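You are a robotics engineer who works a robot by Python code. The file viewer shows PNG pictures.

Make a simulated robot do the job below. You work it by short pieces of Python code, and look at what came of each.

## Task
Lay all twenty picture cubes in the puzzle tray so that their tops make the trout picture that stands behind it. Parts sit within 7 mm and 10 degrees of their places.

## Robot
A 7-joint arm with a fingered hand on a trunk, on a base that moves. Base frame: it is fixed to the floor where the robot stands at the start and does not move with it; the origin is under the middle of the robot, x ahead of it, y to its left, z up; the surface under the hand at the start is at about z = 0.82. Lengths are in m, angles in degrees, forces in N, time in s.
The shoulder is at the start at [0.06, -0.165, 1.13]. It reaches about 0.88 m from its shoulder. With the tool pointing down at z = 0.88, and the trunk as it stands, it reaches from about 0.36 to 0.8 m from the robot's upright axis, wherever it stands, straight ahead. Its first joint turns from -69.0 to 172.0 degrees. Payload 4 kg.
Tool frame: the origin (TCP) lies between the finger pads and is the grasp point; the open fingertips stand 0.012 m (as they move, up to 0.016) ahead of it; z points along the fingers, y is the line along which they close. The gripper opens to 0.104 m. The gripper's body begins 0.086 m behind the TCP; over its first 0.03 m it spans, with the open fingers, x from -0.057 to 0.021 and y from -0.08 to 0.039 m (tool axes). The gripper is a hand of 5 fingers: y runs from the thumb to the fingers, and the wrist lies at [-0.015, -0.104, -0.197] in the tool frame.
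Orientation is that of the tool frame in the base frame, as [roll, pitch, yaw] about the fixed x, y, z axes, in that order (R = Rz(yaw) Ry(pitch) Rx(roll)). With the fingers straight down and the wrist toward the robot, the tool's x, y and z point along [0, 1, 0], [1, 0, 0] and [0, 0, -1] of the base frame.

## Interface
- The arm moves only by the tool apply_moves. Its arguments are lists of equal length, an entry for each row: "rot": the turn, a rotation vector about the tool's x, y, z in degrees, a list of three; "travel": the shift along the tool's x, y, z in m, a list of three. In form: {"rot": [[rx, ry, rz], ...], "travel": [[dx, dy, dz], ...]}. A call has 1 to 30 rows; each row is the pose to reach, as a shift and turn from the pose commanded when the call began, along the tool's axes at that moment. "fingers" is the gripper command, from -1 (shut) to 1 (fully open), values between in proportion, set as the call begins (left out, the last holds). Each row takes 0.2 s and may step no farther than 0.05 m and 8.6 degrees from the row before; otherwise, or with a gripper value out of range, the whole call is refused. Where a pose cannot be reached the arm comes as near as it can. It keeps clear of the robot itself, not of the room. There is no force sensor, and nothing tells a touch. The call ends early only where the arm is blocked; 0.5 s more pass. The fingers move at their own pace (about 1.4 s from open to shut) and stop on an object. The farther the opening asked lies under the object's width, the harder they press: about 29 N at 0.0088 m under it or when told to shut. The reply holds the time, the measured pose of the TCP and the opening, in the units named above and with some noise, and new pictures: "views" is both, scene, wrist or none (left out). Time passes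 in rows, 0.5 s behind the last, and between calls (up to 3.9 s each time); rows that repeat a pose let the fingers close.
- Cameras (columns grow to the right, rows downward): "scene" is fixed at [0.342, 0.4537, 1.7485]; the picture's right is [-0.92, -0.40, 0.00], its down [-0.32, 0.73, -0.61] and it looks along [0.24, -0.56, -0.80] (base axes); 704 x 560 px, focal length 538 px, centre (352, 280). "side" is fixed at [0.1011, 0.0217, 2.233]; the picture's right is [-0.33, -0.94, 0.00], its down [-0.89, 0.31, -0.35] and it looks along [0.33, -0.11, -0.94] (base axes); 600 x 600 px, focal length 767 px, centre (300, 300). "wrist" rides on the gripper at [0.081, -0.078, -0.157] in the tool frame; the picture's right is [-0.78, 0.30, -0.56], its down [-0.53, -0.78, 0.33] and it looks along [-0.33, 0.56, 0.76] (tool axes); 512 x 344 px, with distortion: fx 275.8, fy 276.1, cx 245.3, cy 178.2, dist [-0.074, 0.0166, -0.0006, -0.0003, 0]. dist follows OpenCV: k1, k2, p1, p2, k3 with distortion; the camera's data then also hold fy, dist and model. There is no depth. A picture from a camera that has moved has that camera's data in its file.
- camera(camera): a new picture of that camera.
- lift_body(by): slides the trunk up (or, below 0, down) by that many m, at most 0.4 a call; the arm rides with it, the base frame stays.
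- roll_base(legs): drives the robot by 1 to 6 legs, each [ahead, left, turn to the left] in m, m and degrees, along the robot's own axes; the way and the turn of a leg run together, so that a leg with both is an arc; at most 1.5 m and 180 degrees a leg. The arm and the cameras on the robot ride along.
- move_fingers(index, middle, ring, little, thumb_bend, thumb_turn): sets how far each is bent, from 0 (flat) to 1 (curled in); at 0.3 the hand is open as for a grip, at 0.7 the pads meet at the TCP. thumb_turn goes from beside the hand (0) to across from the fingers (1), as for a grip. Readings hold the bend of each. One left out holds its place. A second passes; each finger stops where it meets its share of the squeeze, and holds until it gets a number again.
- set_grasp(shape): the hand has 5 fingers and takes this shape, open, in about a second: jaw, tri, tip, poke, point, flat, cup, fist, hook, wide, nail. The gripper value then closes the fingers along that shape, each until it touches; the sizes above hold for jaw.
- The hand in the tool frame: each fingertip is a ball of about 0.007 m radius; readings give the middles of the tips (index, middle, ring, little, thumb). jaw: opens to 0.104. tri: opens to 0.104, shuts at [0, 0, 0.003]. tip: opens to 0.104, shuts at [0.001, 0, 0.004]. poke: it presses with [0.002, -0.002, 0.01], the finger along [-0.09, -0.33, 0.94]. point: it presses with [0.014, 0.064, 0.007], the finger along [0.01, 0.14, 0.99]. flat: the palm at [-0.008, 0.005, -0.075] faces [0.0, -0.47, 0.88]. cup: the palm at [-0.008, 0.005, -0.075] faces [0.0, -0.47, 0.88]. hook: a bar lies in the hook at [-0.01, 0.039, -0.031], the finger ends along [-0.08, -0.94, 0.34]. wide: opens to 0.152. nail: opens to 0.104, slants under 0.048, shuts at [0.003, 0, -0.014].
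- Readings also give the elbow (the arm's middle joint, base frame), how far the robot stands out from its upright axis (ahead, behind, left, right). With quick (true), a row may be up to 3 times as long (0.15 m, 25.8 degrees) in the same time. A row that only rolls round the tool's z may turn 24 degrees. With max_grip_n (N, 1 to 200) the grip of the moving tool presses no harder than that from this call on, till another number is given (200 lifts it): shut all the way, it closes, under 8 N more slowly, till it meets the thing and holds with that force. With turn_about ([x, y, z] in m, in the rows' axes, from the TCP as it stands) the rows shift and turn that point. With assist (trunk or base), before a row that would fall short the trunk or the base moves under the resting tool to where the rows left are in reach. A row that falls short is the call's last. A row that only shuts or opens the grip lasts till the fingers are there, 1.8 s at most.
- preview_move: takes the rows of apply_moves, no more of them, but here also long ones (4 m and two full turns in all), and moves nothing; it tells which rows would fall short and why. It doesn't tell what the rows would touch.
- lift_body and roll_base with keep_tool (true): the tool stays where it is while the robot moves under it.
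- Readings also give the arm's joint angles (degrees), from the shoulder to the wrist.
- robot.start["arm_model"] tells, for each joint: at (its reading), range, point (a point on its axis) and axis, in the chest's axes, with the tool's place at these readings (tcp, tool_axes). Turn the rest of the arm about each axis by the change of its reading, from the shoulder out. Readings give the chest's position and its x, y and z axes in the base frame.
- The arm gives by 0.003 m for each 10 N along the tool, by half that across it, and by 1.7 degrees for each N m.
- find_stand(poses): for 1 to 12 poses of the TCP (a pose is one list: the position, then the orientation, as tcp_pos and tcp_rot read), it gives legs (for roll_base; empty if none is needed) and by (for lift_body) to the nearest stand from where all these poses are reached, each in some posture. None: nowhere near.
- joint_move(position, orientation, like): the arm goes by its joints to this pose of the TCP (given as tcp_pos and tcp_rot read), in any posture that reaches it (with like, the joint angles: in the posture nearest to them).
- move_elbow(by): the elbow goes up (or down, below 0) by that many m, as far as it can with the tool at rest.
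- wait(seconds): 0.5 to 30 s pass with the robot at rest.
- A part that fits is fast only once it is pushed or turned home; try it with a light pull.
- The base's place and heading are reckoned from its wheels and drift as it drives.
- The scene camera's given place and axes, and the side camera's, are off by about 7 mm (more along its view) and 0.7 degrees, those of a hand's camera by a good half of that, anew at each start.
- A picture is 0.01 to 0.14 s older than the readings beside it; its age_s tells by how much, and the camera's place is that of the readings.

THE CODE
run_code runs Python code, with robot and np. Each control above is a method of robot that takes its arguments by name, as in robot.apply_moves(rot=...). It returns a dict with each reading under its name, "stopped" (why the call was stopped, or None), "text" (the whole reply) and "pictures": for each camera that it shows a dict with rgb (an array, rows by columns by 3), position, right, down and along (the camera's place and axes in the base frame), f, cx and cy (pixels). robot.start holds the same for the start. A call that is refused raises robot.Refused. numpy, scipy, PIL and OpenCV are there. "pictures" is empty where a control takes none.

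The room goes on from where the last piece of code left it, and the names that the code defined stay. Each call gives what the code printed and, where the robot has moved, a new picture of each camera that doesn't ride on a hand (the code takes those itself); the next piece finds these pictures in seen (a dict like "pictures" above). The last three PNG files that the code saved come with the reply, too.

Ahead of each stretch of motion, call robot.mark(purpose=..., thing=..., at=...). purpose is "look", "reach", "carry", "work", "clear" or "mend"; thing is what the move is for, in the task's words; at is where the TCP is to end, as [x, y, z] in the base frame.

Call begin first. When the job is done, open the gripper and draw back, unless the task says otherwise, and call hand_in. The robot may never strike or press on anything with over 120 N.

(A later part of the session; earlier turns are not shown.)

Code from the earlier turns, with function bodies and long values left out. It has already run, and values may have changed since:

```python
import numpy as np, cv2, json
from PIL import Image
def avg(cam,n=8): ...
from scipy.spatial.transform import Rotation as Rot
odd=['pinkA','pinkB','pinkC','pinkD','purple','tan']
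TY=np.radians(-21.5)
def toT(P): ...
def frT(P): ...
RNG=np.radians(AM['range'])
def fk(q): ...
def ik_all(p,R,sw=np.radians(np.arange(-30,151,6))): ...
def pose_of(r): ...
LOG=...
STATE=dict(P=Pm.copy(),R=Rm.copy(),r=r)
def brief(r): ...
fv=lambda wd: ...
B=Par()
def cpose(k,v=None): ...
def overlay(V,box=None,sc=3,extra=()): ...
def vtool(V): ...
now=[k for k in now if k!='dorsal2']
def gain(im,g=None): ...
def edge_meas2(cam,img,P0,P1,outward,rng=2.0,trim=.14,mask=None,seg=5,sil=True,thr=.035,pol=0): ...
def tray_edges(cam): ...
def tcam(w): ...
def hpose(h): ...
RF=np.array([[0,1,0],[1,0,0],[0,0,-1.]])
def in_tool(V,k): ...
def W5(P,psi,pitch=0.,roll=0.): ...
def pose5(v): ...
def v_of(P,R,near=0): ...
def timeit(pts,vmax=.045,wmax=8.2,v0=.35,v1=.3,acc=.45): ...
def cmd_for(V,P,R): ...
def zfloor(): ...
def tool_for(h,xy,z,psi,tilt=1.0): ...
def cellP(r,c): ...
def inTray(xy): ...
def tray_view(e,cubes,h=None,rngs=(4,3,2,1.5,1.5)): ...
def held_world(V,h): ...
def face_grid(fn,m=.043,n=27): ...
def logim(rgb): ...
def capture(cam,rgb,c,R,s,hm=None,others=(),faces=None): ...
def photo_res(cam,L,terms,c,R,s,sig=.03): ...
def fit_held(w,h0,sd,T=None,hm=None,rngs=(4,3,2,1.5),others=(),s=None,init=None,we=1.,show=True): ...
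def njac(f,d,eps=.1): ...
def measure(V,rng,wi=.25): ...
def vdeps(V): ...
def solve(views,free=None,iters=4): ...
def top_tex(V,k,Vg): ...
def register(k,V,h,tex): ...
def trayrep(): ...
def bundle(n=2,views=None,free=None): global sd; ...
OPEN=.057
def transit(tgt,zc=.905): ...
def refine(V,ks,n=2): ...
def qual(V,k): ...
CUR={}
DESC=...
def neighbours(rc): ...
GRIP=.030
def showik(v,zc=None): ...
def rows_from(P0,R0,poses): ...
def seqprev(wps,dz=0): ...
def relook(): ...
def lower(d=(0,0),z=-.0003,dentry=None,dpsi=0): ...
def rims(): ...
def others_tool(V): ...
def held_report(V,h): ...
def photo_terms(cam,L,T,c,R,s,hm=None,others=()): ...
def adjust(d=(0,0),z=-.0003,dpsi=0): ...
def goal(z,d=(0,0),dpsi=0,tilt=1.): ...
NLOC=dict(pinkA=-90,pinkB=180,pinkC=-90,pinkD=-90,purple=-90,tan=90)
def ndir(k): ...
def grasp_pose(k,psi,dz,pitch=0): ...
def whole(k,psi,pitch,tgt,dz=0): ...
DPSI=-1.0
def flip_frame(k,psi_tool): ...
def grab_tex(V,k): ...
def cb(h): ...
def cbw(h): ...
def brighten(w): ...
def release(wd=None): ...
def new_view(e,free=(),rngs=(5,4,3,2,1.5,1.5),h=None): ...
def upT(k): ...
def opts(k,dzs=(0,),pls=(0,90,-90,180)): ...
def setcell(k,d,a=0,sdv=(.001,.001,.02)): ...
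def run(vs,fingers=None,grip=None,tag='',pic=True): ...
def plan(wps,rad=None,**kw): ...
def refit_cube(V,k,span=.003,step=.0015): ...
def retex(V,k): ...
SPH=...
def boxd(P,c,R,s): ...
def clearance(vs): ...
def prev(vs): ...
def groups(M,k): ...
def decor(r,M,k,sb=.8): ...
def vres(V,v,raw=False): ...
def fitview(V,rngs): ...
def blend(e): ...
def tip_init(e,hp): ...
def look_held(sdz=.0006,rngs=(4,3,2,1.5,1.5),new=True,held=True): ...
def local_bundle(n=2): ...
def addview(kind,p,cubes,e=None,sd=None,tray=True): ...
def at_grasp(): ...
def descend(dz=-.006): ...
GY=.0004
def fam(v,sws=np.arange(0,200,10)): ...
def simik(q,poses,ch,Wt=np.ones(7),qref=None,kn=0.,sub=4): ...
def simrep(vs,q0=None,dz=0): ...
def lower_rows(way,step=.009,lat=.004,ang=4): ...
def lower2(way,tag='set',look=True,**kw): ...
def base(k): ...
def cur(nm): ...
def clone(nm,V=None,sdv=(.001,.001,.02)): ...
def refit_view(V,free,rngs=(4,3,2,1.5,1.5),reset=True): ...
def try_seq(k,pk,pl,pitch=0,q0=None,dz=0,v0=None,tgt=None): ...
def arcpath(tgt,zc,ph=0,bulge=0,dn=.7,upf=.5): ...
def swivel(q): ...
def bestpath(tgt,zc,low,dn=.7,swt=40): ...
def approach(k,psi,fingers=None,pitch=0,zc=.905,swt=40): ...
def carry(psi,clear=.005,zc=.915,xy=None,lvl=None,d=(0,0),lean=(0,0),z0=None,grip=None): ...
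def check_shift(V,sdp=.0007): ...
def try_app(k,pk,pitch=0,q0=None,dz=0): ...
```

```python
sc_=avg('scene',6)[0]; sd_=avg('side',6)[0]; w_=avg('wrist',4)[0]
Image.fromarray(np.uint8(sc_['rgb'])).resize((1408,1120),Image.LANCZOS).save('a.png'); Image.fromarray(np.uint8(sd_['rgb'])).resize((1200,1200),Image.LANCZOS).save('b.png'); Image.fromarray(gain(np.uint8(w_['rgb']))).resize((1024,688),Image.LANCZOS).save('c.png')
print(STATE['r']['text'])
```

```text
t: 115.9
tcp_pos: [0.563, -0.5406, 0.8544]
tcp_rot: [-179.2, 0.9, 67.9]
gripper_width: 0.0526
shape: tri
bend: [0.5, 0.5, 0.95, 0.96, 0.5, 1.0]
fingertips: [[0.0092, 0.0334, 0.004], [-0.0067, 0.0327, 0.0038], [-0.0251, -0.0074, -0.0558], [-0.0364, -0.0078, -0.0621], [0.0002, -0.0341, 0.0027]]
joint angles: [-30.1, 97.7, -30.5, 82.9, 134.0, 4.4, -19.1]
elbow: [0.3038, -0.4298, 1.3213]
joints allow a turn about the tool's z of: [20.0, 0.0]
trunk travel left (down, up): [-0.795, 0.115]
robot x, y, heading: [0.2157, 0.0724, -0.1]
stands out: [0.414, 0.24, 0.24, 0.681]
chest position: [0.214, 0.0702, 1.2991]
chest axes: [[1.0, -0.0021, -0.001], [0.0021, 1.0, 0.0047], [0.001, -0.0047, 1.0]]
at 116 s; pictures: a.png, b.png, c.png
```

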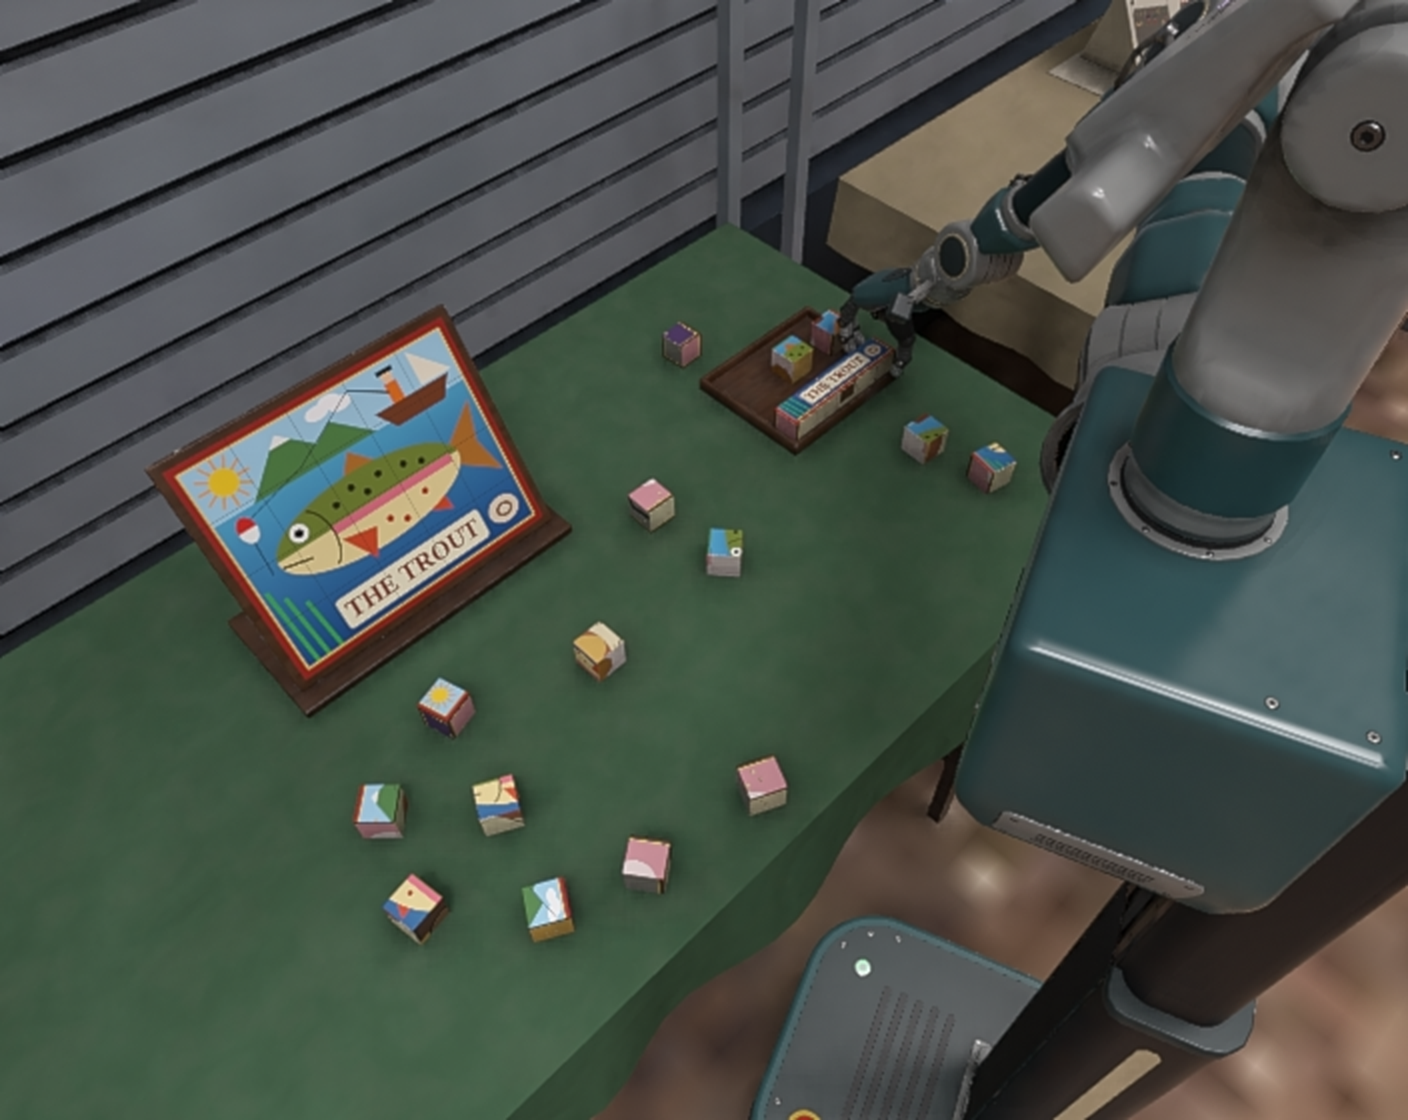

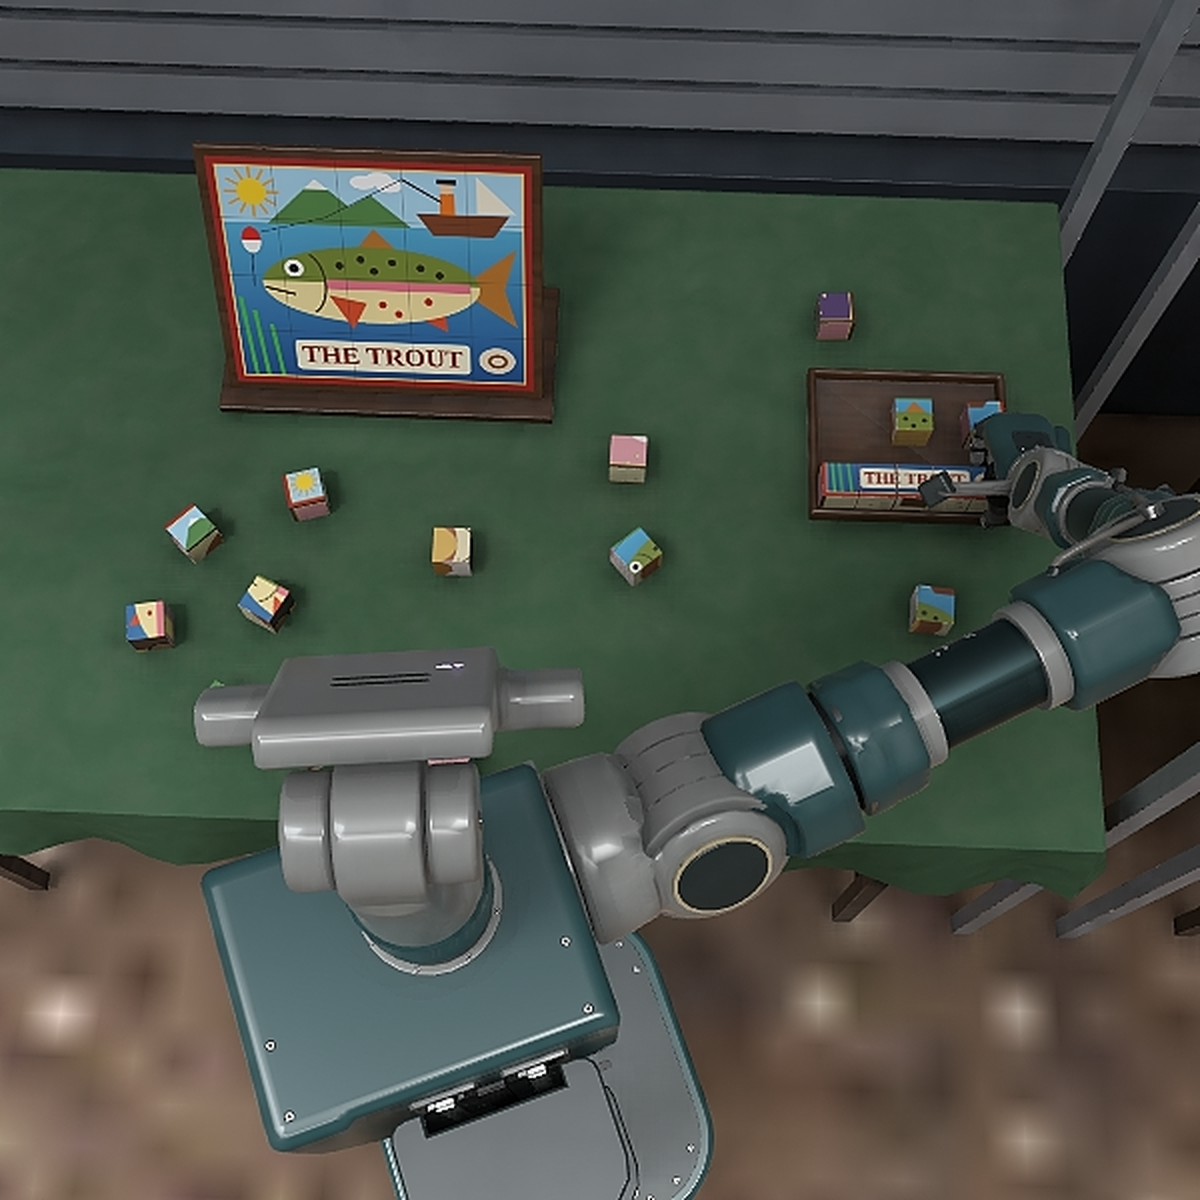

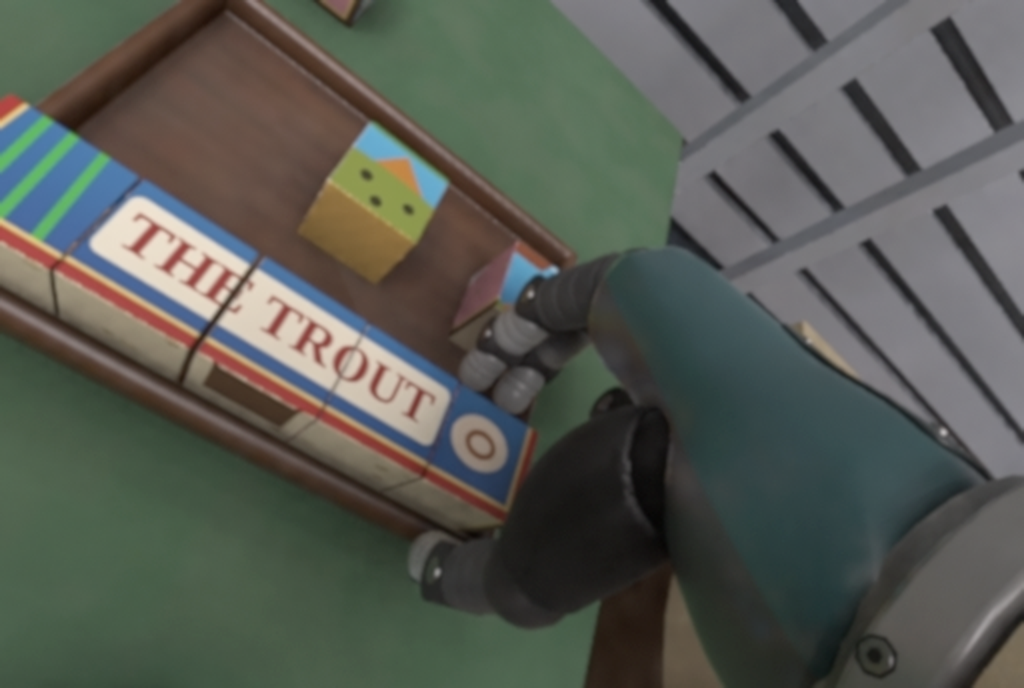

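```python
print({k:(toT(B.v['c:'+k][:2]).round(3).tolist(),round(ndir(k)) if k in odd else round(upT(k))) for k in now if not k.endswith('@')})
g=grasp_pose('pinkA',0,.036,45); low=grasp_pose('pinkA',0,-.006,45); print(g,low)
hi=g.copy(); hi[2]+=.02
showik(hi)
ch=np.array(STATE['r']['chest position'])
up_=STATE['v']+[0,0,.06,0,0,0]; s=simrep(plan([up_])); print(s)
P,R=pose5(hi); o=ik_all(P-ch,R,np.radians([20,30,40,50,60]))
for q,e,sw in zip(*o):
    q=np.degrees(q); print('sw',np.degrees(sw).round(),q.round())
    for t in np.linspace(0,1,9):
        qq=np.array(s['q'])*(1-t)+q*t; p,Rr,pts,_=fk(np.radians(qq)); v=v_of(p+ch,Rr,0); print('   ',toT(p+ch).round(3),v[3:].round(),toT(pts[3]+ch).round(2),min(clearance([v]).values()))
```

```text
{'mount': ([0.653, 0.481], 46), 'sun': ([0.698, 0.375], 106), 'pinkA': ([0.748, 0.058], -91), 'purple': ([0.918, -0.152], -87), 'tan': ([0.643, 0.226], 92), 'eye': ([0.643, 0.046], 41), 'back': ([0.598, -0.24], -5), 'mouth': ([0.516, -0.257], -12), 'pinkC': ([0.426, 0.216], -114), 'pinkD': ([0.444, 0.343], -52), 'cloud': ([0.475, 0.43], -119), 'belly': ([0.555, 0.511], -81), 'gill': ([0.582, 0.401], -26)}
[ 0.71434619 -0.22624816  0.88514398 -2.31408948 44.99127424  0.99984773] [ 0.71434619 -0.22624816  0.84314398 -2.31408948 44.99127424  0.99984773]
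-20 [ 16  -6  53 100  37 -87 -11] [0.38 0.07 0.98] 17.0
0 [  5   4  39 100  47 -76   1] [ 0.34 -0.    0.96] 27.0
20 [ -3  17  27 100  56 -64  11] [ 0.33 -0.08  0.98] 40.0
40 [ -9  30  16 100  63 -50  21] [ 0.33 -0.16  1.01] 44.0
60 [-12  45   4 100  69 -36  30] [ 0.35 -0.22  1.06] 44.0
80 [-11  60 -10 100  71 -21  41] [ 0.38 -0.26  1.13] 44.0
100 [  4  74 -37 100  54  -7  72] [ 0.43 -0.28  1.19] 44.0
120 [  65   78 -110  100  -65  -10 -156] [ 0.48 -0.26  1.26] 16.0
{'q': [-6, 104, -51, 88, 130, 0, -13], 'margin': 34, 'step': 11.6, 'q2max': 104, 'q6max': 2, 'elbz': 1.33, 'pole': 0.15}
sw 20.0 [ -3.  17.  27. 100.  56. -64.  11.]
    [ 0.727 -0.294  0.916] [-0. -0.  1.] [ 0.43 -0.29  1.37] 0.095
    [ 0.731 -0.18   0.878] [ 7. 12.  2.] [ 0.43 -0.29  1.3 ] 0.053
    [ 0.734 -0.083  0.87 ] [14. 21.  1.] [ 0.42 -0.29  1.24] 0.039
    [ 0.737 -0.008  0.88 ] [19. 28. -2.] [ 0.41 -0.28  1.18] 0.069
    [0.744 0.043 0.898] [23. 33. -6.] [ 0.4  -0.26  1.13] 0.074
    [0.752 0.071 0.917] [24. 36. -9.] [ 0.39 -0.22  1.08] 0.076
    [0.759 0.078 0.927] [ 20.  39. -10.] [ 0.37 -0.18  1.03] 0.078
    [0.76  0.069 0.925] [12. 42. -7.] [ 0.35 -0.14  1.  ] 0.081
    [0.748 0.051 0.907] [-2. 45.  1.] [ 0.33 -0.08  0.98] 0.073
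sw 30.0 [ -6.  23.  21. 100.  60. -57.  16.]
    [ 0.727 -0.294  0.916] [-0. -0.  1.] [ 0.43 -0.29  1.37] 0.095
    [ 0.729 -0.189  0.879] [ 6. 11.  3.] [ 0.43 -0.29  1.31] 0.054
    [ 0.73  -0.097  0.867] [12. 20.  2.] [ 0.42 -0.29  1.25] 0.036
    [ 0.731 -0.024  0.872] [16. 28.  0.] [ 0.41 -0.28  1.2 ] 0.054
    [0.735 0.029 0.886] [19. 33. -3.] [ 0.4  -0.26  1.14] 0.072
    [0.742 0.06  0.902] [20. 37. -5.] [ 0.39 -0.24  1.1 ] 0.069
    [0.749 0.072 0.914] [17. 40. -7.] [ 0.37 -0.21  1.05] 0.074
    [0.753 0.068 0.917] [10. 43. -5.] [ 0.35 -0.17  1.02] 0.077
    [0.748 0.051 0.907] [-2. 45.  1.] [ 0.32 -0.12  0.99] 0.073
sw 40.0 [ -9.  30.  16. 100.  63. -50.  21.]
    [ 0.727 -0.294  0.916] [-0. -0.  1.] [ 0.43 -0.29  1.37] 0.095
    [ 0.728 -0.197  0.88 ] [ 5. 10.  3.] [ 0.43 -0.29  1.31] 0.055
    [ 0.727 -0.111  0.866] [10. 20.  3.] [ 0.42 -0.29  1.26] 0.035
    [ 0.727 -0.04   0.867] [13. 27.  2.] [ 0.41 -0.29  1.21] 0.041
    [0.729 0.012 0.877] [16. 33. -0.] [ 0.4  -0.27  1.16] 0.074
    [0.735 0.047 0.891] [16. 37. -3.] [ 0.39 -0.25  1.12] 0.065
    [0.741 0.064 0.903] [14. 40. -4.] [ 0.37 -0.23  1.08] 0.067
    [0.747 0.064 0.91 ] [ 8. 43. -3.] [ 0.35 -0.2   1.04] 0.071
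    [0.748 0.051 0.907] [-2. 45.  1.] [ 0.33 -0.16  1.01] 0.073
sw 50.0 [-11.  38.  10. 100.  66. -43.  26.]
    [ 0.727 -0.294  0.916] [-0. -0.  1.] [ 0.43 -0.29  1.37] 0.095
    [ 0.727 -0.205  0.882] [ 4. 10.  3.] [ 0.43 -0.29  1.32] 0.057
    [ 0.726 -0.125  0.866] [ 8. 18.  3.] [ 0.42 -0.29  1.27] 0.036
    [ 0.725 -0.058  0.864] [10. 26.  3.] [ 0.42 -0.29  1.23] 0.033
    [ 0.726 -0.006  0.871] [12. 32.  1.] [ 0.41 -0.28  1.18] 0.058
    [0.73  0.031 0.882] [12. 36. -0.] [ 0.39 -0.27  1.14] 0.067
    [0.736 0.052 0.895] [11. 40. -1.] [ 0.37 -0.25  1.1 ] 0.064
    [0.743 0.059 0.904] [ 6. 43. -1.] [ 0.36 -0.22  1.07] 0.068
    [0.748 0.051 0.907] [-2. 45.  1.] [ 0.33 -0.19  1.03] 0.073
sw 60.0 [-12.  45.   4. 100.  69. -36.  30.]
    [ 0.727 -0.294  0.916] [-0. -0.  1.] [ 0.43 -0.29  1.37] 0.095
    [ 0.727 -0.213  0.884] [3. 9. 2.] [ 0.43 -0.29  1.32] 0.06
    [ 0.726 -0.14   0.868] [ 6. 17.  3.] [ 0.42 -0.3   1.28] 0.039
    [ 0.725 -0.077  0.864] [ 8. 24.  3.] [ 0.42 -0.29  1.24] 0.03
    [ 0.725 -0.025  0.868] [ 9. 30.  2.] [ 0.41 -0.29  1.2 ] 0.045
    [0.728 0.013 0.877] [ 9. 35.  1.] [ 0.4  -0.28  1.16] 0.07
    [0.734 0.039 0.888] [ 8. 39.  0.] [ 0.38 -0.26  1.13] 0.067
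    [0.741 0.051 0.899] [ 4. 42. -0.] [ 0.37 -0.24  1.09] 0.068
    [0.748 0.051 0.907] [-2. 45.  1.] [ 0.35 -0.22  1.06] 0.073
at 116 s; pictures: none, as the robot has not moved
```

```python
P,R=pose5(g+[0,0,.05,0,0,0]); qt=np.degrees(ik_all(P-ch,R,np.radians([35]))[0][0]); print(qt.round())
v=STATE['v']
for dxy,dz,dang in [((0,0),.10,(0,0,0)),((0,.04),.10,(0,0,0)),((0,.04),.10,(0,8,0)),((0.02,.06),.10,(0,12,0)),((0,.04),.10,(-8,8,0))]:
    a=v+[0,0,.05,0,0,0]; b=v+np.r_[frT(np.array(dxy)),dz,dang]; vs=plan([a,b],[(.6,.6)]); s=simrep(vs); print(dxy,dz,dang,len(vs),s)
    zz=[]
    for t in np.linspace(0,1,11):
        qq=np.array(s['q'])*(1-t)+qt*t; p,Rr,pts,_=fk(np.radians(qq)); zz.append(round(float((p+ch)[2]),3))
    print('    ',zz)
```

```text
[ -7.  28.  20. 104.  61. -57.  23.]
(0, 0) 0.1 (0, 0, 0) 4 {'q': [1, 109, -56, 91, 130, -3, -13], 'margin': 34, 'step': 12.2, 'q2max': 109, 'q6max': 2, 'elbz': 1.33, 'pole': 0.15}
     [0.954, 0.919, 0.9, 0.896, 0.9, 0.911, 0.924, 0.936, 0.944, 0.945, 0.937]
(0, 0.04) 0.1 (0, 0, 0) 4 {'q': [-18, 115, -44, 98, 137, 6, -10], 'margin': 27, 'step': 13.0, 'q2max': 115, 'q6max': 6, 'elbz': 1.33, 'pole': 0.15}
     [0.95, 0.918, 0.904, 0.902, 0.907, 0.918, 0.929, 0.939, 0.945, 0.945, 0.937]
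(0, 0.04) 0.1 (0, 8, 0) 4 {'q': [16, 106, -64, 93, 133, -7, -15], 'margin': 31, 'step': 15.1, 'q2max': 106, 'q6max': 2, 'elbz': 1.33, 'pole': 0.15}
     [0.957, 0.933, 0.922, 0.922, 0.928, 0.938, 0.949, 0.956, 0.959, 0.953, 0.937]
(0.02, 0.06) 0.1 (0, 12, 0) 4 {'q': [16, 103, -61, 90, 135, -11, -16], 'margin': 29, 'step': 16.7, 'q2max': 103, 'q6max': 2, 'elbz': 1.33, 'pole': 0.15}
     [0.953, 0.932, 0.923, 0.922, 0.928, 0.938, 0.947, 0.955, 0.957, 0.951, 0.937]
(0, 0.04) 0.1 (-8, 8, 0) 4 {'q': [-7, 111, -51, 96, 138, 2, -5], 'margin': 26, 'step': 13.0, 'q2max': 111, 'q6max': 2, 'elbz': 1.33, 'pole': 0.15}
     [0.95, 0.92, 0.906, 0.905, 0.912, 0.923, 0.935, 0.944, 0.949, 0.948, 0.937]
at 116 s; pictures: none, as the robot has not moved
```

```python
def jmove(v,like,tag='joint'):
    P,R=pose5(v); r=robot.joint_move(position=[float(x) for x in P],orientation=[float(x) for x in Rot.from_matrix(R).as_euler('xyz',degrees=True)],like=[float(x) for x in like])
    STATE['v']=v.copy(); STATE['P'],STATE['R']=P,R; STATE['r']=r; brief(r)
    LOG.append(dict(r=r,w=avg('wrist',4)[0],tag=tag,v=v.copy()))
    if r['stopped'] or np.linalg.norm(pose_of(r)[0]-P)>.006: print(r['text']); raise RuntimeError('joint move')
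    return r
v=STATE['v']; a=v+[0,0,.05,0,0,0]; b=v+np.r_[frT(np.array([0,.03])),.10,0,4,0]; vs=plan([a,b],[(.6,.6)]); pv=prev(vs); print(pv,simrep(vs)); assert pv.startswith('every')
robot.mark(purpose='clear',thing='picture cube with the ring',at=[round(float(x),4) for x in b[:3]])
run(vs,fingers=fv(OPEN),tag='rise',pic=False)
robot.mark(purpose='reach',thing='picture cube '+DESC['pinkA'],at=[round(float(x),4) for x in low[:3]])
r=jmove(g+[0,0,.045,0,0,0],qt); print(r['text'])
V=new_view(LOG[-1]); q0=B.v['c:pinkA'].copy(); refine(V,['pinkA']); print(((B.v['c:pinkA']-q0)*[1000,1000,57.3]).round(1),qual(V,'pinkA'),(B.v[f"v{V['i']}"]*1000).round(1))
Image.fromarray(gain(overlay(V,sc=2))).save('a.png')
```

```text
every row is in reach {'q': [2, 109, -56, 94, 131, -3, -11], 'margin': 33, 'step': 12.7, 'q2max': 109, 'q6max': 2, 'elbz': 1.33, 'pole': 0.15}
t 117.1 T[ 0.7226 -0.2676  0.9546] err mm [-1.1  0.9  2.2] deg [ 0.05 -0.4   0.23] w 0.056 q [-2.4, 111.2, -53.2, 96.1, 129.8, -0.1, -7.8] elb [ 0.42 -0.28  1.41] zc 1.299 
t 120.5 T[0.7473 0.0517 0.9301] err mm [-0.3  0.4 -0. ] deg [ 0.21  0.01 -0.01] w 0.056 q [-7.8, 28.5, 18.7, 104.0, 59.7, -56.2, 23.7] elb [ 0.33 -0.15  1.01] zc 1.3017 
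t: 120.5
tcp_pos: [0.7142, -0.2258, 0.9301]
tcp_rot: [-178.8, -45.0, 66.2]
gripper_width: 0.056
shape: tri
bend: [0.48, 0.48, 0.95, 0.96, 0.49, 1.0]
fingertips: [[0.0091, 0.0354, 0.0041], [-0.0085, 0.0357, 0.0032], [-0.0251, -0.0074, -0.0558], [-0.0364, -0.0078, -0.0621], [0.0006, -0.0359, 0.0023]]
joint angles: [-7.8, 28.5, 18.7, 104.0, 59.7, -56.2, 23.7]
elbow: [0.2501, -0.2594, 1.0068]
trunk travel left (down, up): [-0.795, 0.115]
robot x, y, heading: [0.2157, 0.0724, -0.1]
stands out: [0.556, 0.24, 0.24, 0.455]
chest position: [0.2155, 0.0702, 1.3017]
chest axes: [[1.0, -0.0021, -0.0011], [0.0021, 1.0, 0.0031], [0.0011, -0.0031, 1.0]]
[-0.1 -0.   0.1] (7, 0.15) [0.1 0.3 0.6 0.1 1.5 1.4]
at 120 s; pictures: scene, side, a.png
```

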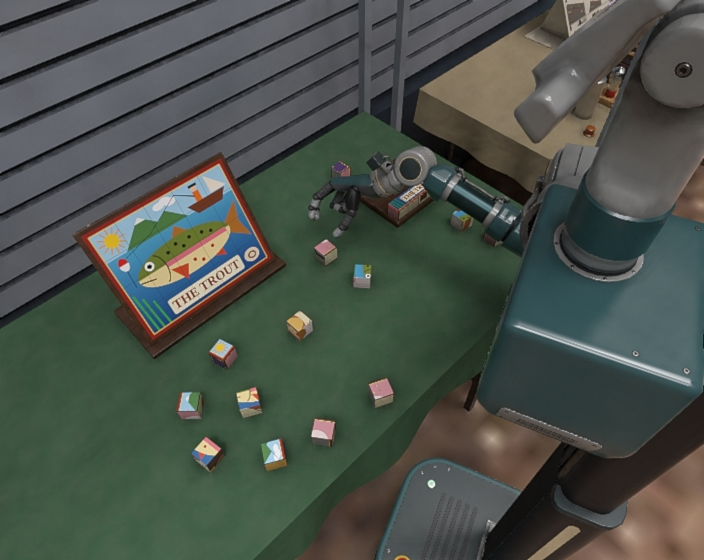

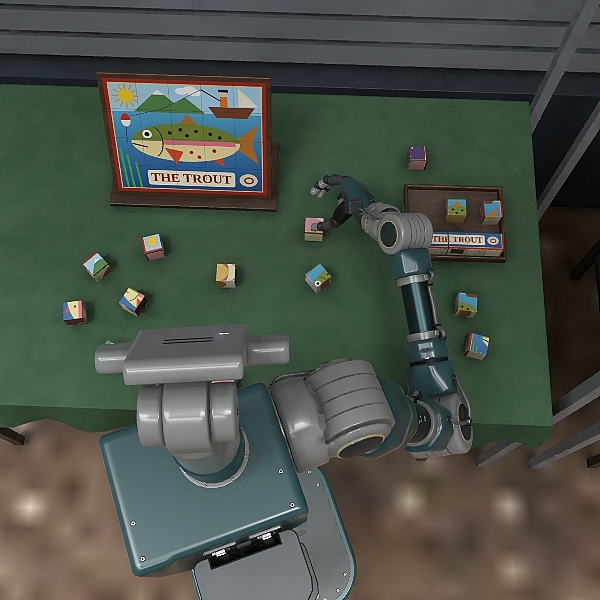

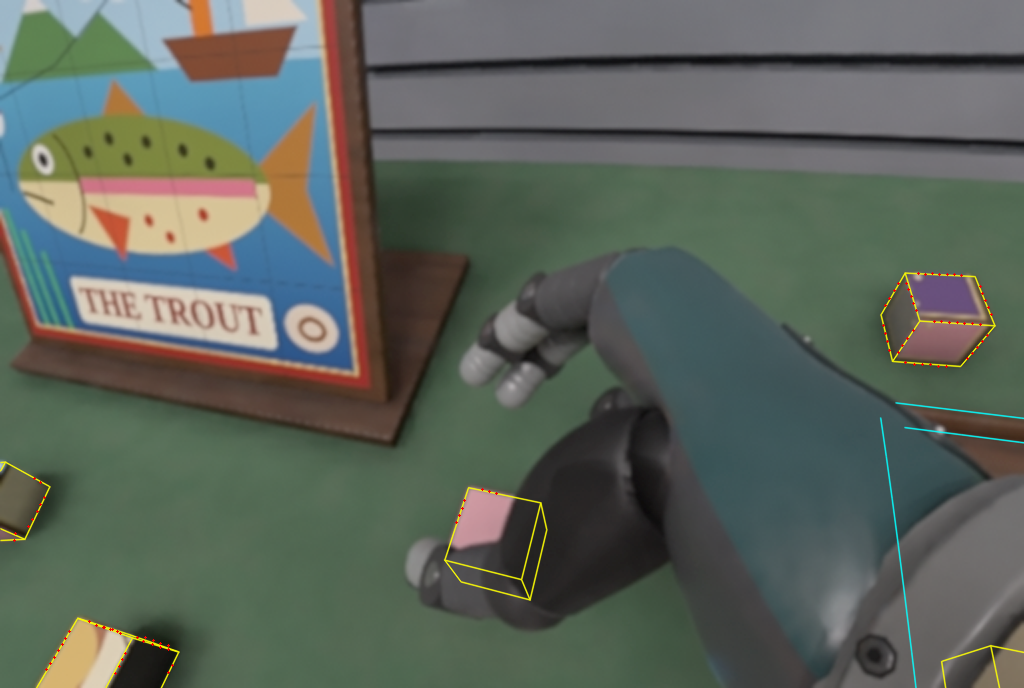

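```python
CUR.clear(); CUR.update(k='pinkA',Vh=V,pitch=45)
gg=cmd_for(V,*pose5(grasp_pose('pinkA',0,-.006,45))); vs=plan([gg],vmax=.03); pv=prev(vs); print(pv,len(vs),simrep(vs)); assert pv.startswith('every')
run(vs,tag='at pinkA'); at_grasp()
Image.fromarray(gain(overlay(CUR['Vg'],sc=2))).save('a.png')
def flip_plan(xy,psi,zc=.872,clear=.005):
    h=CUR['h0'].copy(); h[1]=.0003; z0=B.v['z0'][0]
    P,R=tool_for(h,xy,z0+clear,psi); tgt=v_of(P,R,psi); low=tgt-[0,0,clear,0,0,0]
    v=STATE['v']; a=v.copy(); a[2]=zc; b=tgt.copy(); b[2]=zc
    vs=plan([a,b,tgt],[(.3,.12),(.12,.7)])
    return h,vs,low
h,vs,low=flip_plan(frT(np.array([.745,-.03])),0)
for v in vs: print(toT(v[:3]).round(3),v[3:].round(1))
print(simrep(vs+[low]),clearance(vs+[low]),prev(vs+[low]))
```

```text
clearance {'picture': 0.078, 'foot': 0.06, 'pole': 0.321, 'cubes': 0.026}
every row is in reach 4 {'q': [-8, 24, 16, 90, 66, -47, 8], 'margin': 43, 'step': 4.7, 'q2max': 28, 'q6max': -47, 'elbz': 1.0, 'pole': 0.31}
t 121.7 T[0.7482 0.0513 0.8434] err mm [ 0.6  0.5 -0.3] deg [ 0.18 -0.28  0.02] w 0.056 q [-7.5, 24.9, 15.2, 91.0, 64.5, -47.2, 9.7] elb [ 0.32 -0.13  1.  ] zc 1.3017 
in tool [-0.3 -0.4  9.4] [ 0.2 45.1 -0.9] (49, 0.31) {'+z': 337, '+y': 673, '-x': 480}
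[0.748 0.05  0.867] [-2.1 44.3  0.8]
[0.747 0.044 0.872] [-2.  36.7  0.7]
[0.747 0.037 0.872] [-1.9 28.7  0.5]
[0.747 0.031 0.872] [-1.8 20.6  0.4]
[0.747 0.024 0.872] [-1.8 12.6  0.3]
[0.746 0.018 0.872] [-1.7  4.6  0.1]
[0.746 0.011 0.872] [-1.6 -3.4  0. ]
[0.746 0.004 0.872] [ -1.5 -11.4  -0.1]
[ 0.746 -0.002  0.872] [ -1.5 -19.5  -0.3]
[ 0.745 -0.009  0.872] [ -1.4 -27.5  -0.4]
[ 0.745 -0.015  0.872] [ -1.3 -35.5  -0.5]
[ 0.745 -0.021  0.867] [ -1.2 -42.9  -0.6]
[ 0.745 -0.023  0.848] [ -1.2 -45.1  -0.7]
clearance {'picture': 0.085, 'foot': 0.065, 'pole': 0.322, 'cubes': 0.016}
{'q': [9, 29, -24, 94, -26, -89, 30], 'margin': 24, 'step': 10.3, 'q2max': 31, 'q6max': -49, 'elbz': 1.0, 'pole': 0.3} {'picture': 0.085, 'foot': 0.065, 'pole': 0.322, 'cubes': 0.016} every row is in reach
at 122 s; pictures: scene, side, a.png
```

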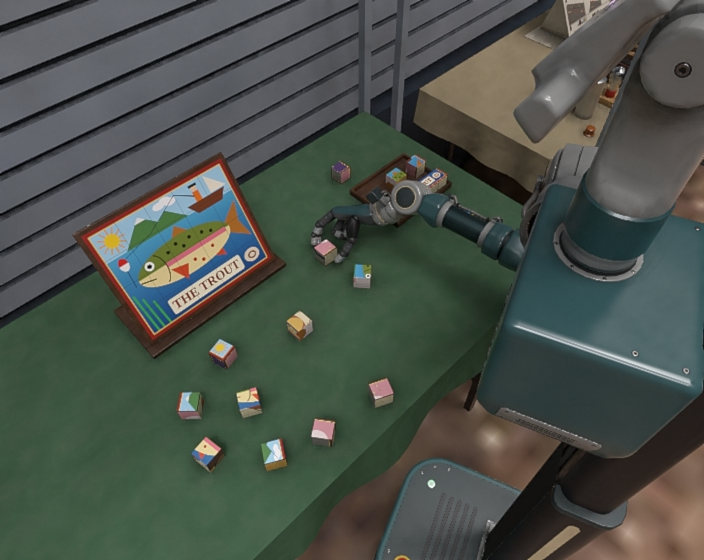

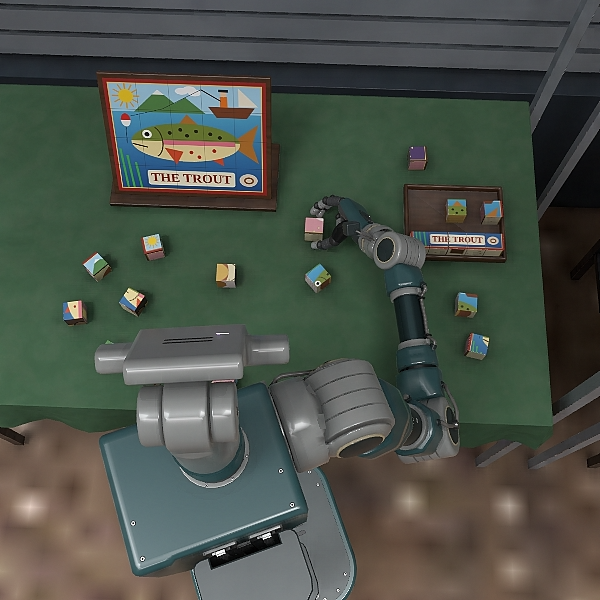

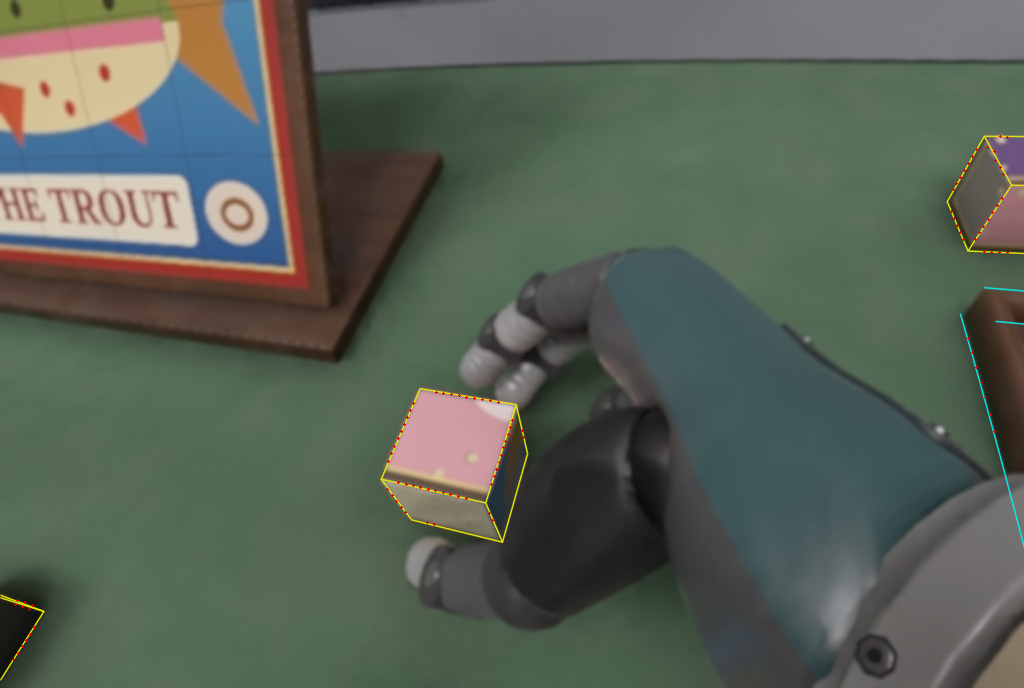

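```python
def flip(xy,psi,zc=.872,clear=.005,vs=None):
    k=CUR['k']; h,vs0,low=flip_plan(xy,psi,zc,clear); vs=vs or vs0; CUR['psi']=psi; CUR['xy']=np.array(xy)
    pv=prev(vs+[low]); print(pv,len(vs),simrep(vs+[low])); assert pv.startswith('every')
    robot.mark(purpose='carry',thing='picture cube '+DESC[base(k)]+', turned trout side up',at=[round(float(x),4) for x in low[:3]])
    r=run([STATE['v'].copy()]+vs,fingers=fv(GRIP),tag='flipped '+k); now.remove(k)
    if not .028<r['gripper_width']<.038: raise RuntimeError('grip width')
    CUR['h']=h; CUR['hp']=h.copy(); CUR['V']=None; V=look_held(); table_report(V); return V
def table_report(V):
    b,ps=held_world(V,CUR['h']); Pv,Rv=vtool(V); zc=-(Rv@hpose(CUR['h'])[1])[:,2]
    print('  table: bottom',toT(b).round(4),'height',round((b[2]-B.v['z0'][0])*1000,1),'yaw',round(ps,1),'lean',np.degrees(toT(zc)[:2]).round(1))
V=flip(frT(np.array([.745,-.03])),0)
Image.fromarray(gain(overlay(V,sc=2))).save('b.png')
```

```text
clearance {'picture': 0.085, 'foot': 0.065, 'pole': 0.322, 'cubes': 0.016}
every row is in reach 13 {'q': [9, 29, -24, 94, -26, -89, 30], 'margin': 24, 'step': 10.3, 'q2max': 31, 'q6max': -49, 'elbz': 1.0, 'pole': 0.3}
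t 125.9 T[ 0.7454 -0.0224  0.8483] err mm [0.6 0.7 0.1] deg [-0.05 -0.1  -0.02] w 0.0342 q [8.9, 29.5, -24.2, 95.7, -25.7, -90.1, 29.5] elb [ 0.41 -0.11  1.01] zc 1.2997 
held mm [0.15 0.26 9.78] deg [ 0.92 44.25  0.23] bottom [12.52  0.03 22.47] sd [0.21 0.21 0.35] [0.23 0.29 0.31] n 47 res 0.1 0.3
  tips [[9.2, 23.6, 4.3], [-8.0, 23.8, 3.9], [-0.2, -23.8, 3.1]] mid -0.05
  -> bottom off cell [-15.08 268.36] height -1.5 yaw -1.45 lean [0.4 0.9] view [-0.   0.4  0.4  0.2 -1.4  0.1]
  table: bottom [ 0.7447 -0.0297  0.8236] height 4.5 yaw -1.3 lean [0.4 0.9]
at 126 s; pictures: scene, side, a.png, b.png
```

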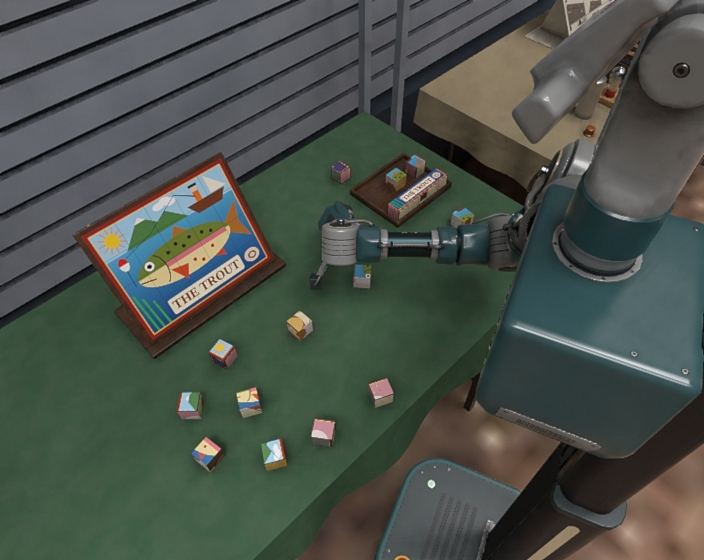

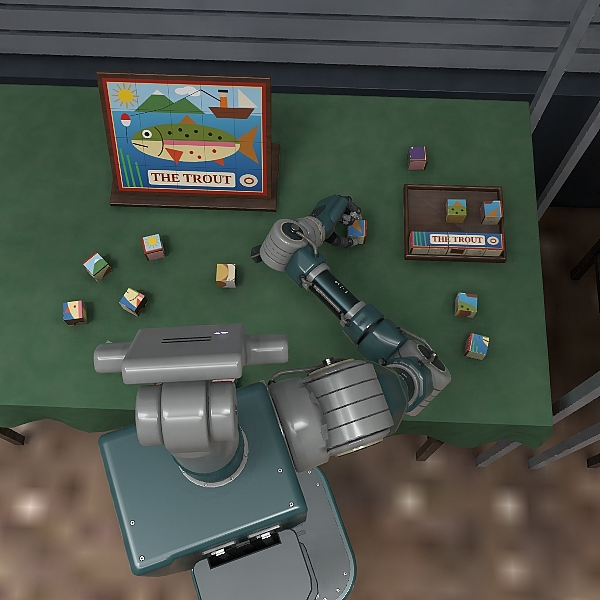

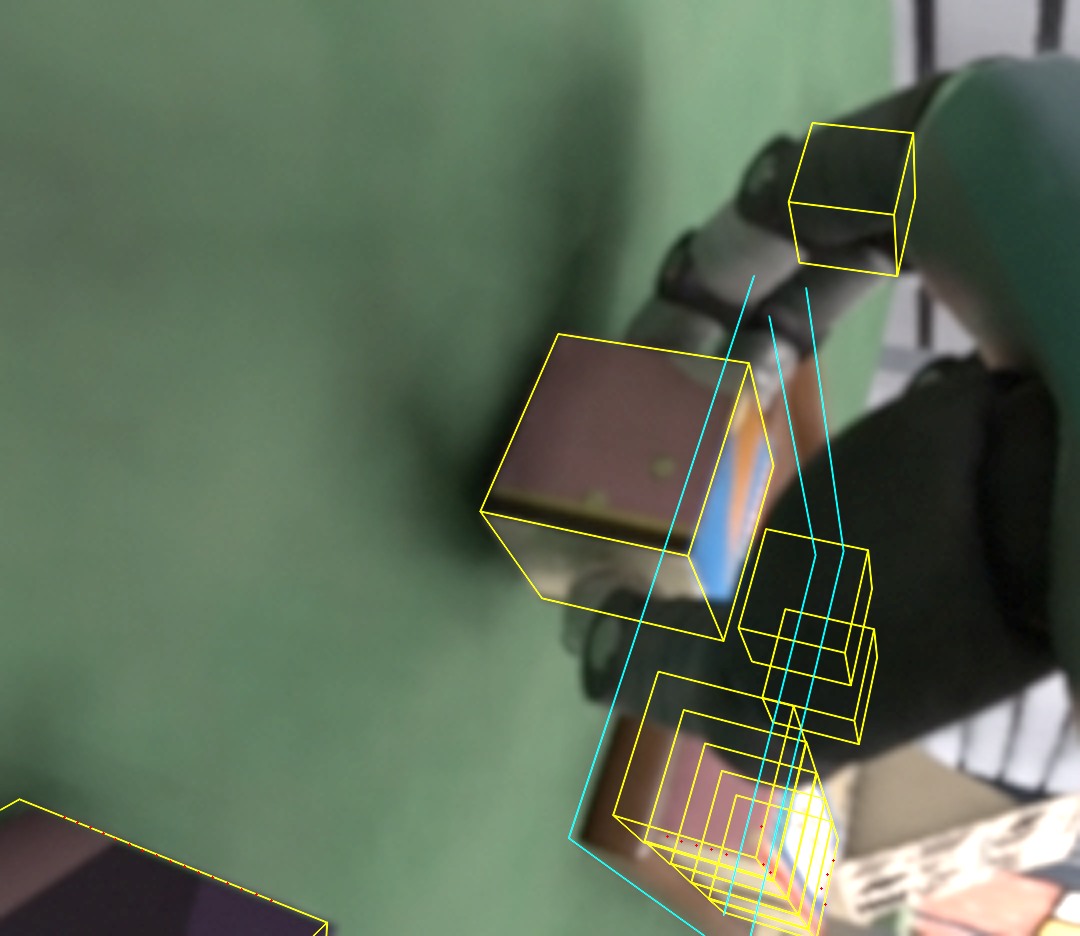

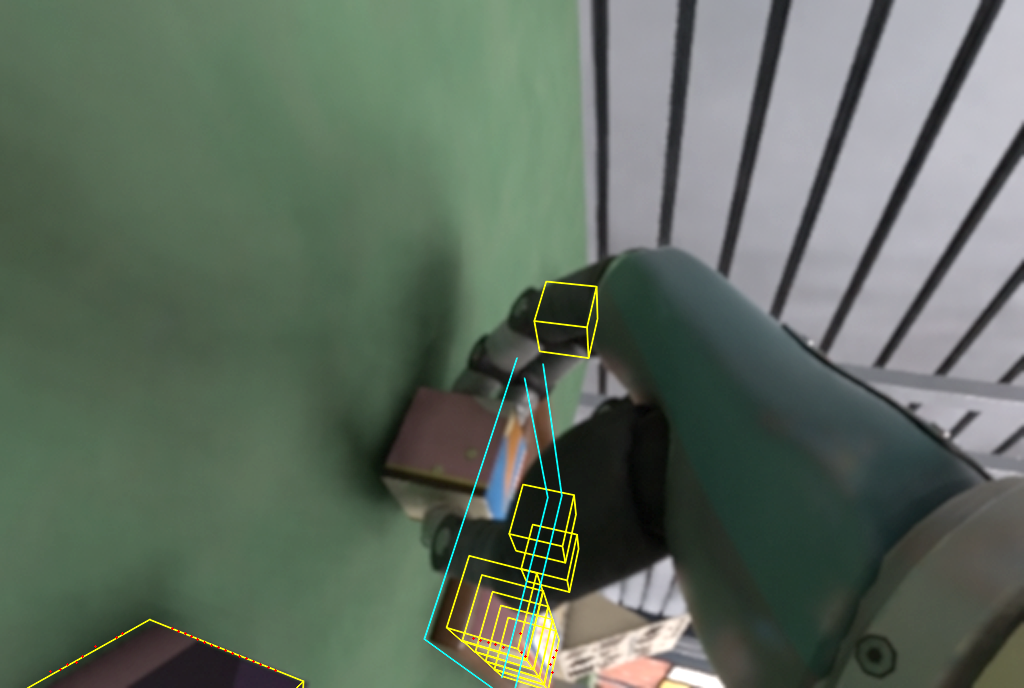

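```python
def setdown(up=None):
    k=CUR['k']; b,ps=held_world(CUR['V'],CUR['h']); v=STATE['v'].copy(); v[2]-=b[2]-B.v['z0'][0]+.0002
    run([v],tag='down '+k,pic=False); k2=base(k)+'2'
    robot.mark(purpose='clear',thing='picture cube '+DESC[base(k)],at=[round(float(x),4) for x in v[:3]+[0,0,.04]])
    run([v],fingers=fv(OPEN),tag='open '+k); V=look_held(sdz=.002,rngs=(3,2,1.5),held=False); table_report(V)
    b,ps=held_world(V,CUR['h']); B.add('c:'+k2,[b[0],b[1],np.radians(ps+(up or 0))+TY],sd=[.004,.004,.1]); now.append(k2); V['cubes'].append(k2); V['extra']=[]
    measure(V,2); solve([V],free=['c:'+k2]); measure(V,1.5); solve([V],free=['c:'+k2]); print(k2,toT(B.v['c:'+k2][:2]).round(4),round(upT(k2),1),qual(V,k2)); return k2
k2=setdown()
g=grasp_pose(k2,-90,.032); low=grasp_pose(k2,-90,-.006)
vs=arcpath(g,.886,0,0,.9,.25)
def tipgap(vs,k,w=OPEN):
    ft=np.array(STATE['r']['fingertips']); out=[]
    for v0,v1 in zip([STATE['v']]+vs,vs):
        d=9
        for t in (.25,.5,.75,1):
            P,R=pose5(v0+(v1-v0)*t); d=min(d,boxd(P+ft@R.T,*cpose(k)).min()-.007)
        out.append(round(d*1000,1))
    return out
for v in vs: print(toT(v[:3]).round(3),v[3:].round(1))
print(tipgap(vs,k2),simrep(vs+[low]),clearance(vs))
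```

```text
t 126.9 T[ 0.7455 -0.0228  0.8431] err mm [ 0.8  0.2 -0.4] deg [0.02 0.   0.05] w 0.0342 q [8.9, 29.3, -24.3, 94.9, -25.9, -89.4, 29.9] elb [ 0.41 -0.11  1.  ] zc 1.2997 
t 128.5 T[ 0.7463 -0.0235  0.8427] err mm [ 1.5 -0.5 -0.8] deg [ 0.05  0.   -0.02] w 0.056 q [8.8, 29.3, -24.3, 94.9, -25.9, -89.3, 29.9] elb [ 0.41 -0.11  1.  ] zc 1.2997 
held mm [-1.11  0.72  9.77] deg [ 3.000e-01  4.398e+01 -4.000e-02] bottom [11.19  0.63 22.52] sd [0.25 0.25 0.42] [0.24 0.31 0.32] n 48 res 0.15 0.27
  tips [[9.8, 34.9, 4.6], [-7.5, 34.6, 4.7], [-0.1, -35.9, 2.9]] mid -0.57
  -> bottom off cell [-14.28 267.04] height -5.4 yaw -1.02 lean [-0.1  1.1] view [ 0.3  0.8 -0.   0.2 -0.6 -0.7]
  table: bottom [ 0.7455 -0.031   0.8197] height 0.7 yaw -0.9 lean [-0.1  1.1]
pinkA2 [ 0.7461 -0.0315] 0.1 (49, 0.16)
[ 0.745 -0.023  0.867] [ -1.2 -45.1  -0.7]
[ 0.745 -0.024  0.886] [ -6.  -42.7  -0.6]
[ 0.745 -0.024  0.887] [-12.8 -39.3  -0.6]
[ 0.745 -0.025  0.887] [-19.7 -35.8  -0.5]
[ 0.745 -0.025  0.887] [-26.5 -32.4  -0.5]
[ 0.745 -0.026  0.888] [-33.3 -28.9  -0.4]
[ 0.745 -0.027  0.888] [-40.2 -25.5  -0.4]
[ 0.745 -0.027  0.888] [-47.  -22.1  -0.3]
[ 0.746 -0.028  0.889] [-53.9 -18.6  -0.3]
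[ 0.746 -0.028  0.889] [-60.7 -15.2  -0.2]
[ 0.746 -0.029  0.889] [-67.6 -11.7  -0.2]
[ 0.746 -0.03   0.89 ] [-74.4  -8.3  -0.1]
[ 0.746 -0.03   0.89 ] [-81.3  -4.8  -0.1]
[ 0.746 -0.031  0.89 ] [-87.5  -1.7  -0. ]
[ 0.746 -0.031  0.886] [-90.9   0.    0. ]
[np.float64(8.4), np.float64(10.7), np.float64(20.2), np.float64(21.0), np.float64(21.2), np.float64(21.4), np.float64(21.3), np.float64(21.2), np.float64(21.2), np.float64(21.4), np.float64(22.1), np.float64(23.3), np.float64(25.0), np.float64(26.6), np.float64(24.8)] {'q': [18, 8, 10, 85, -34, -108, 90], 'margin': 1, 'step': 5.8, 'q2max': 31, 'q6max': -92, 'elbz': 0.99, 'pole': 0.33} {'picture': 0.079, 'foot': 0.111, 'pole': 0.449, 'cubes': 0.047}
at 129 s; pictures: scene, side, a.png
```

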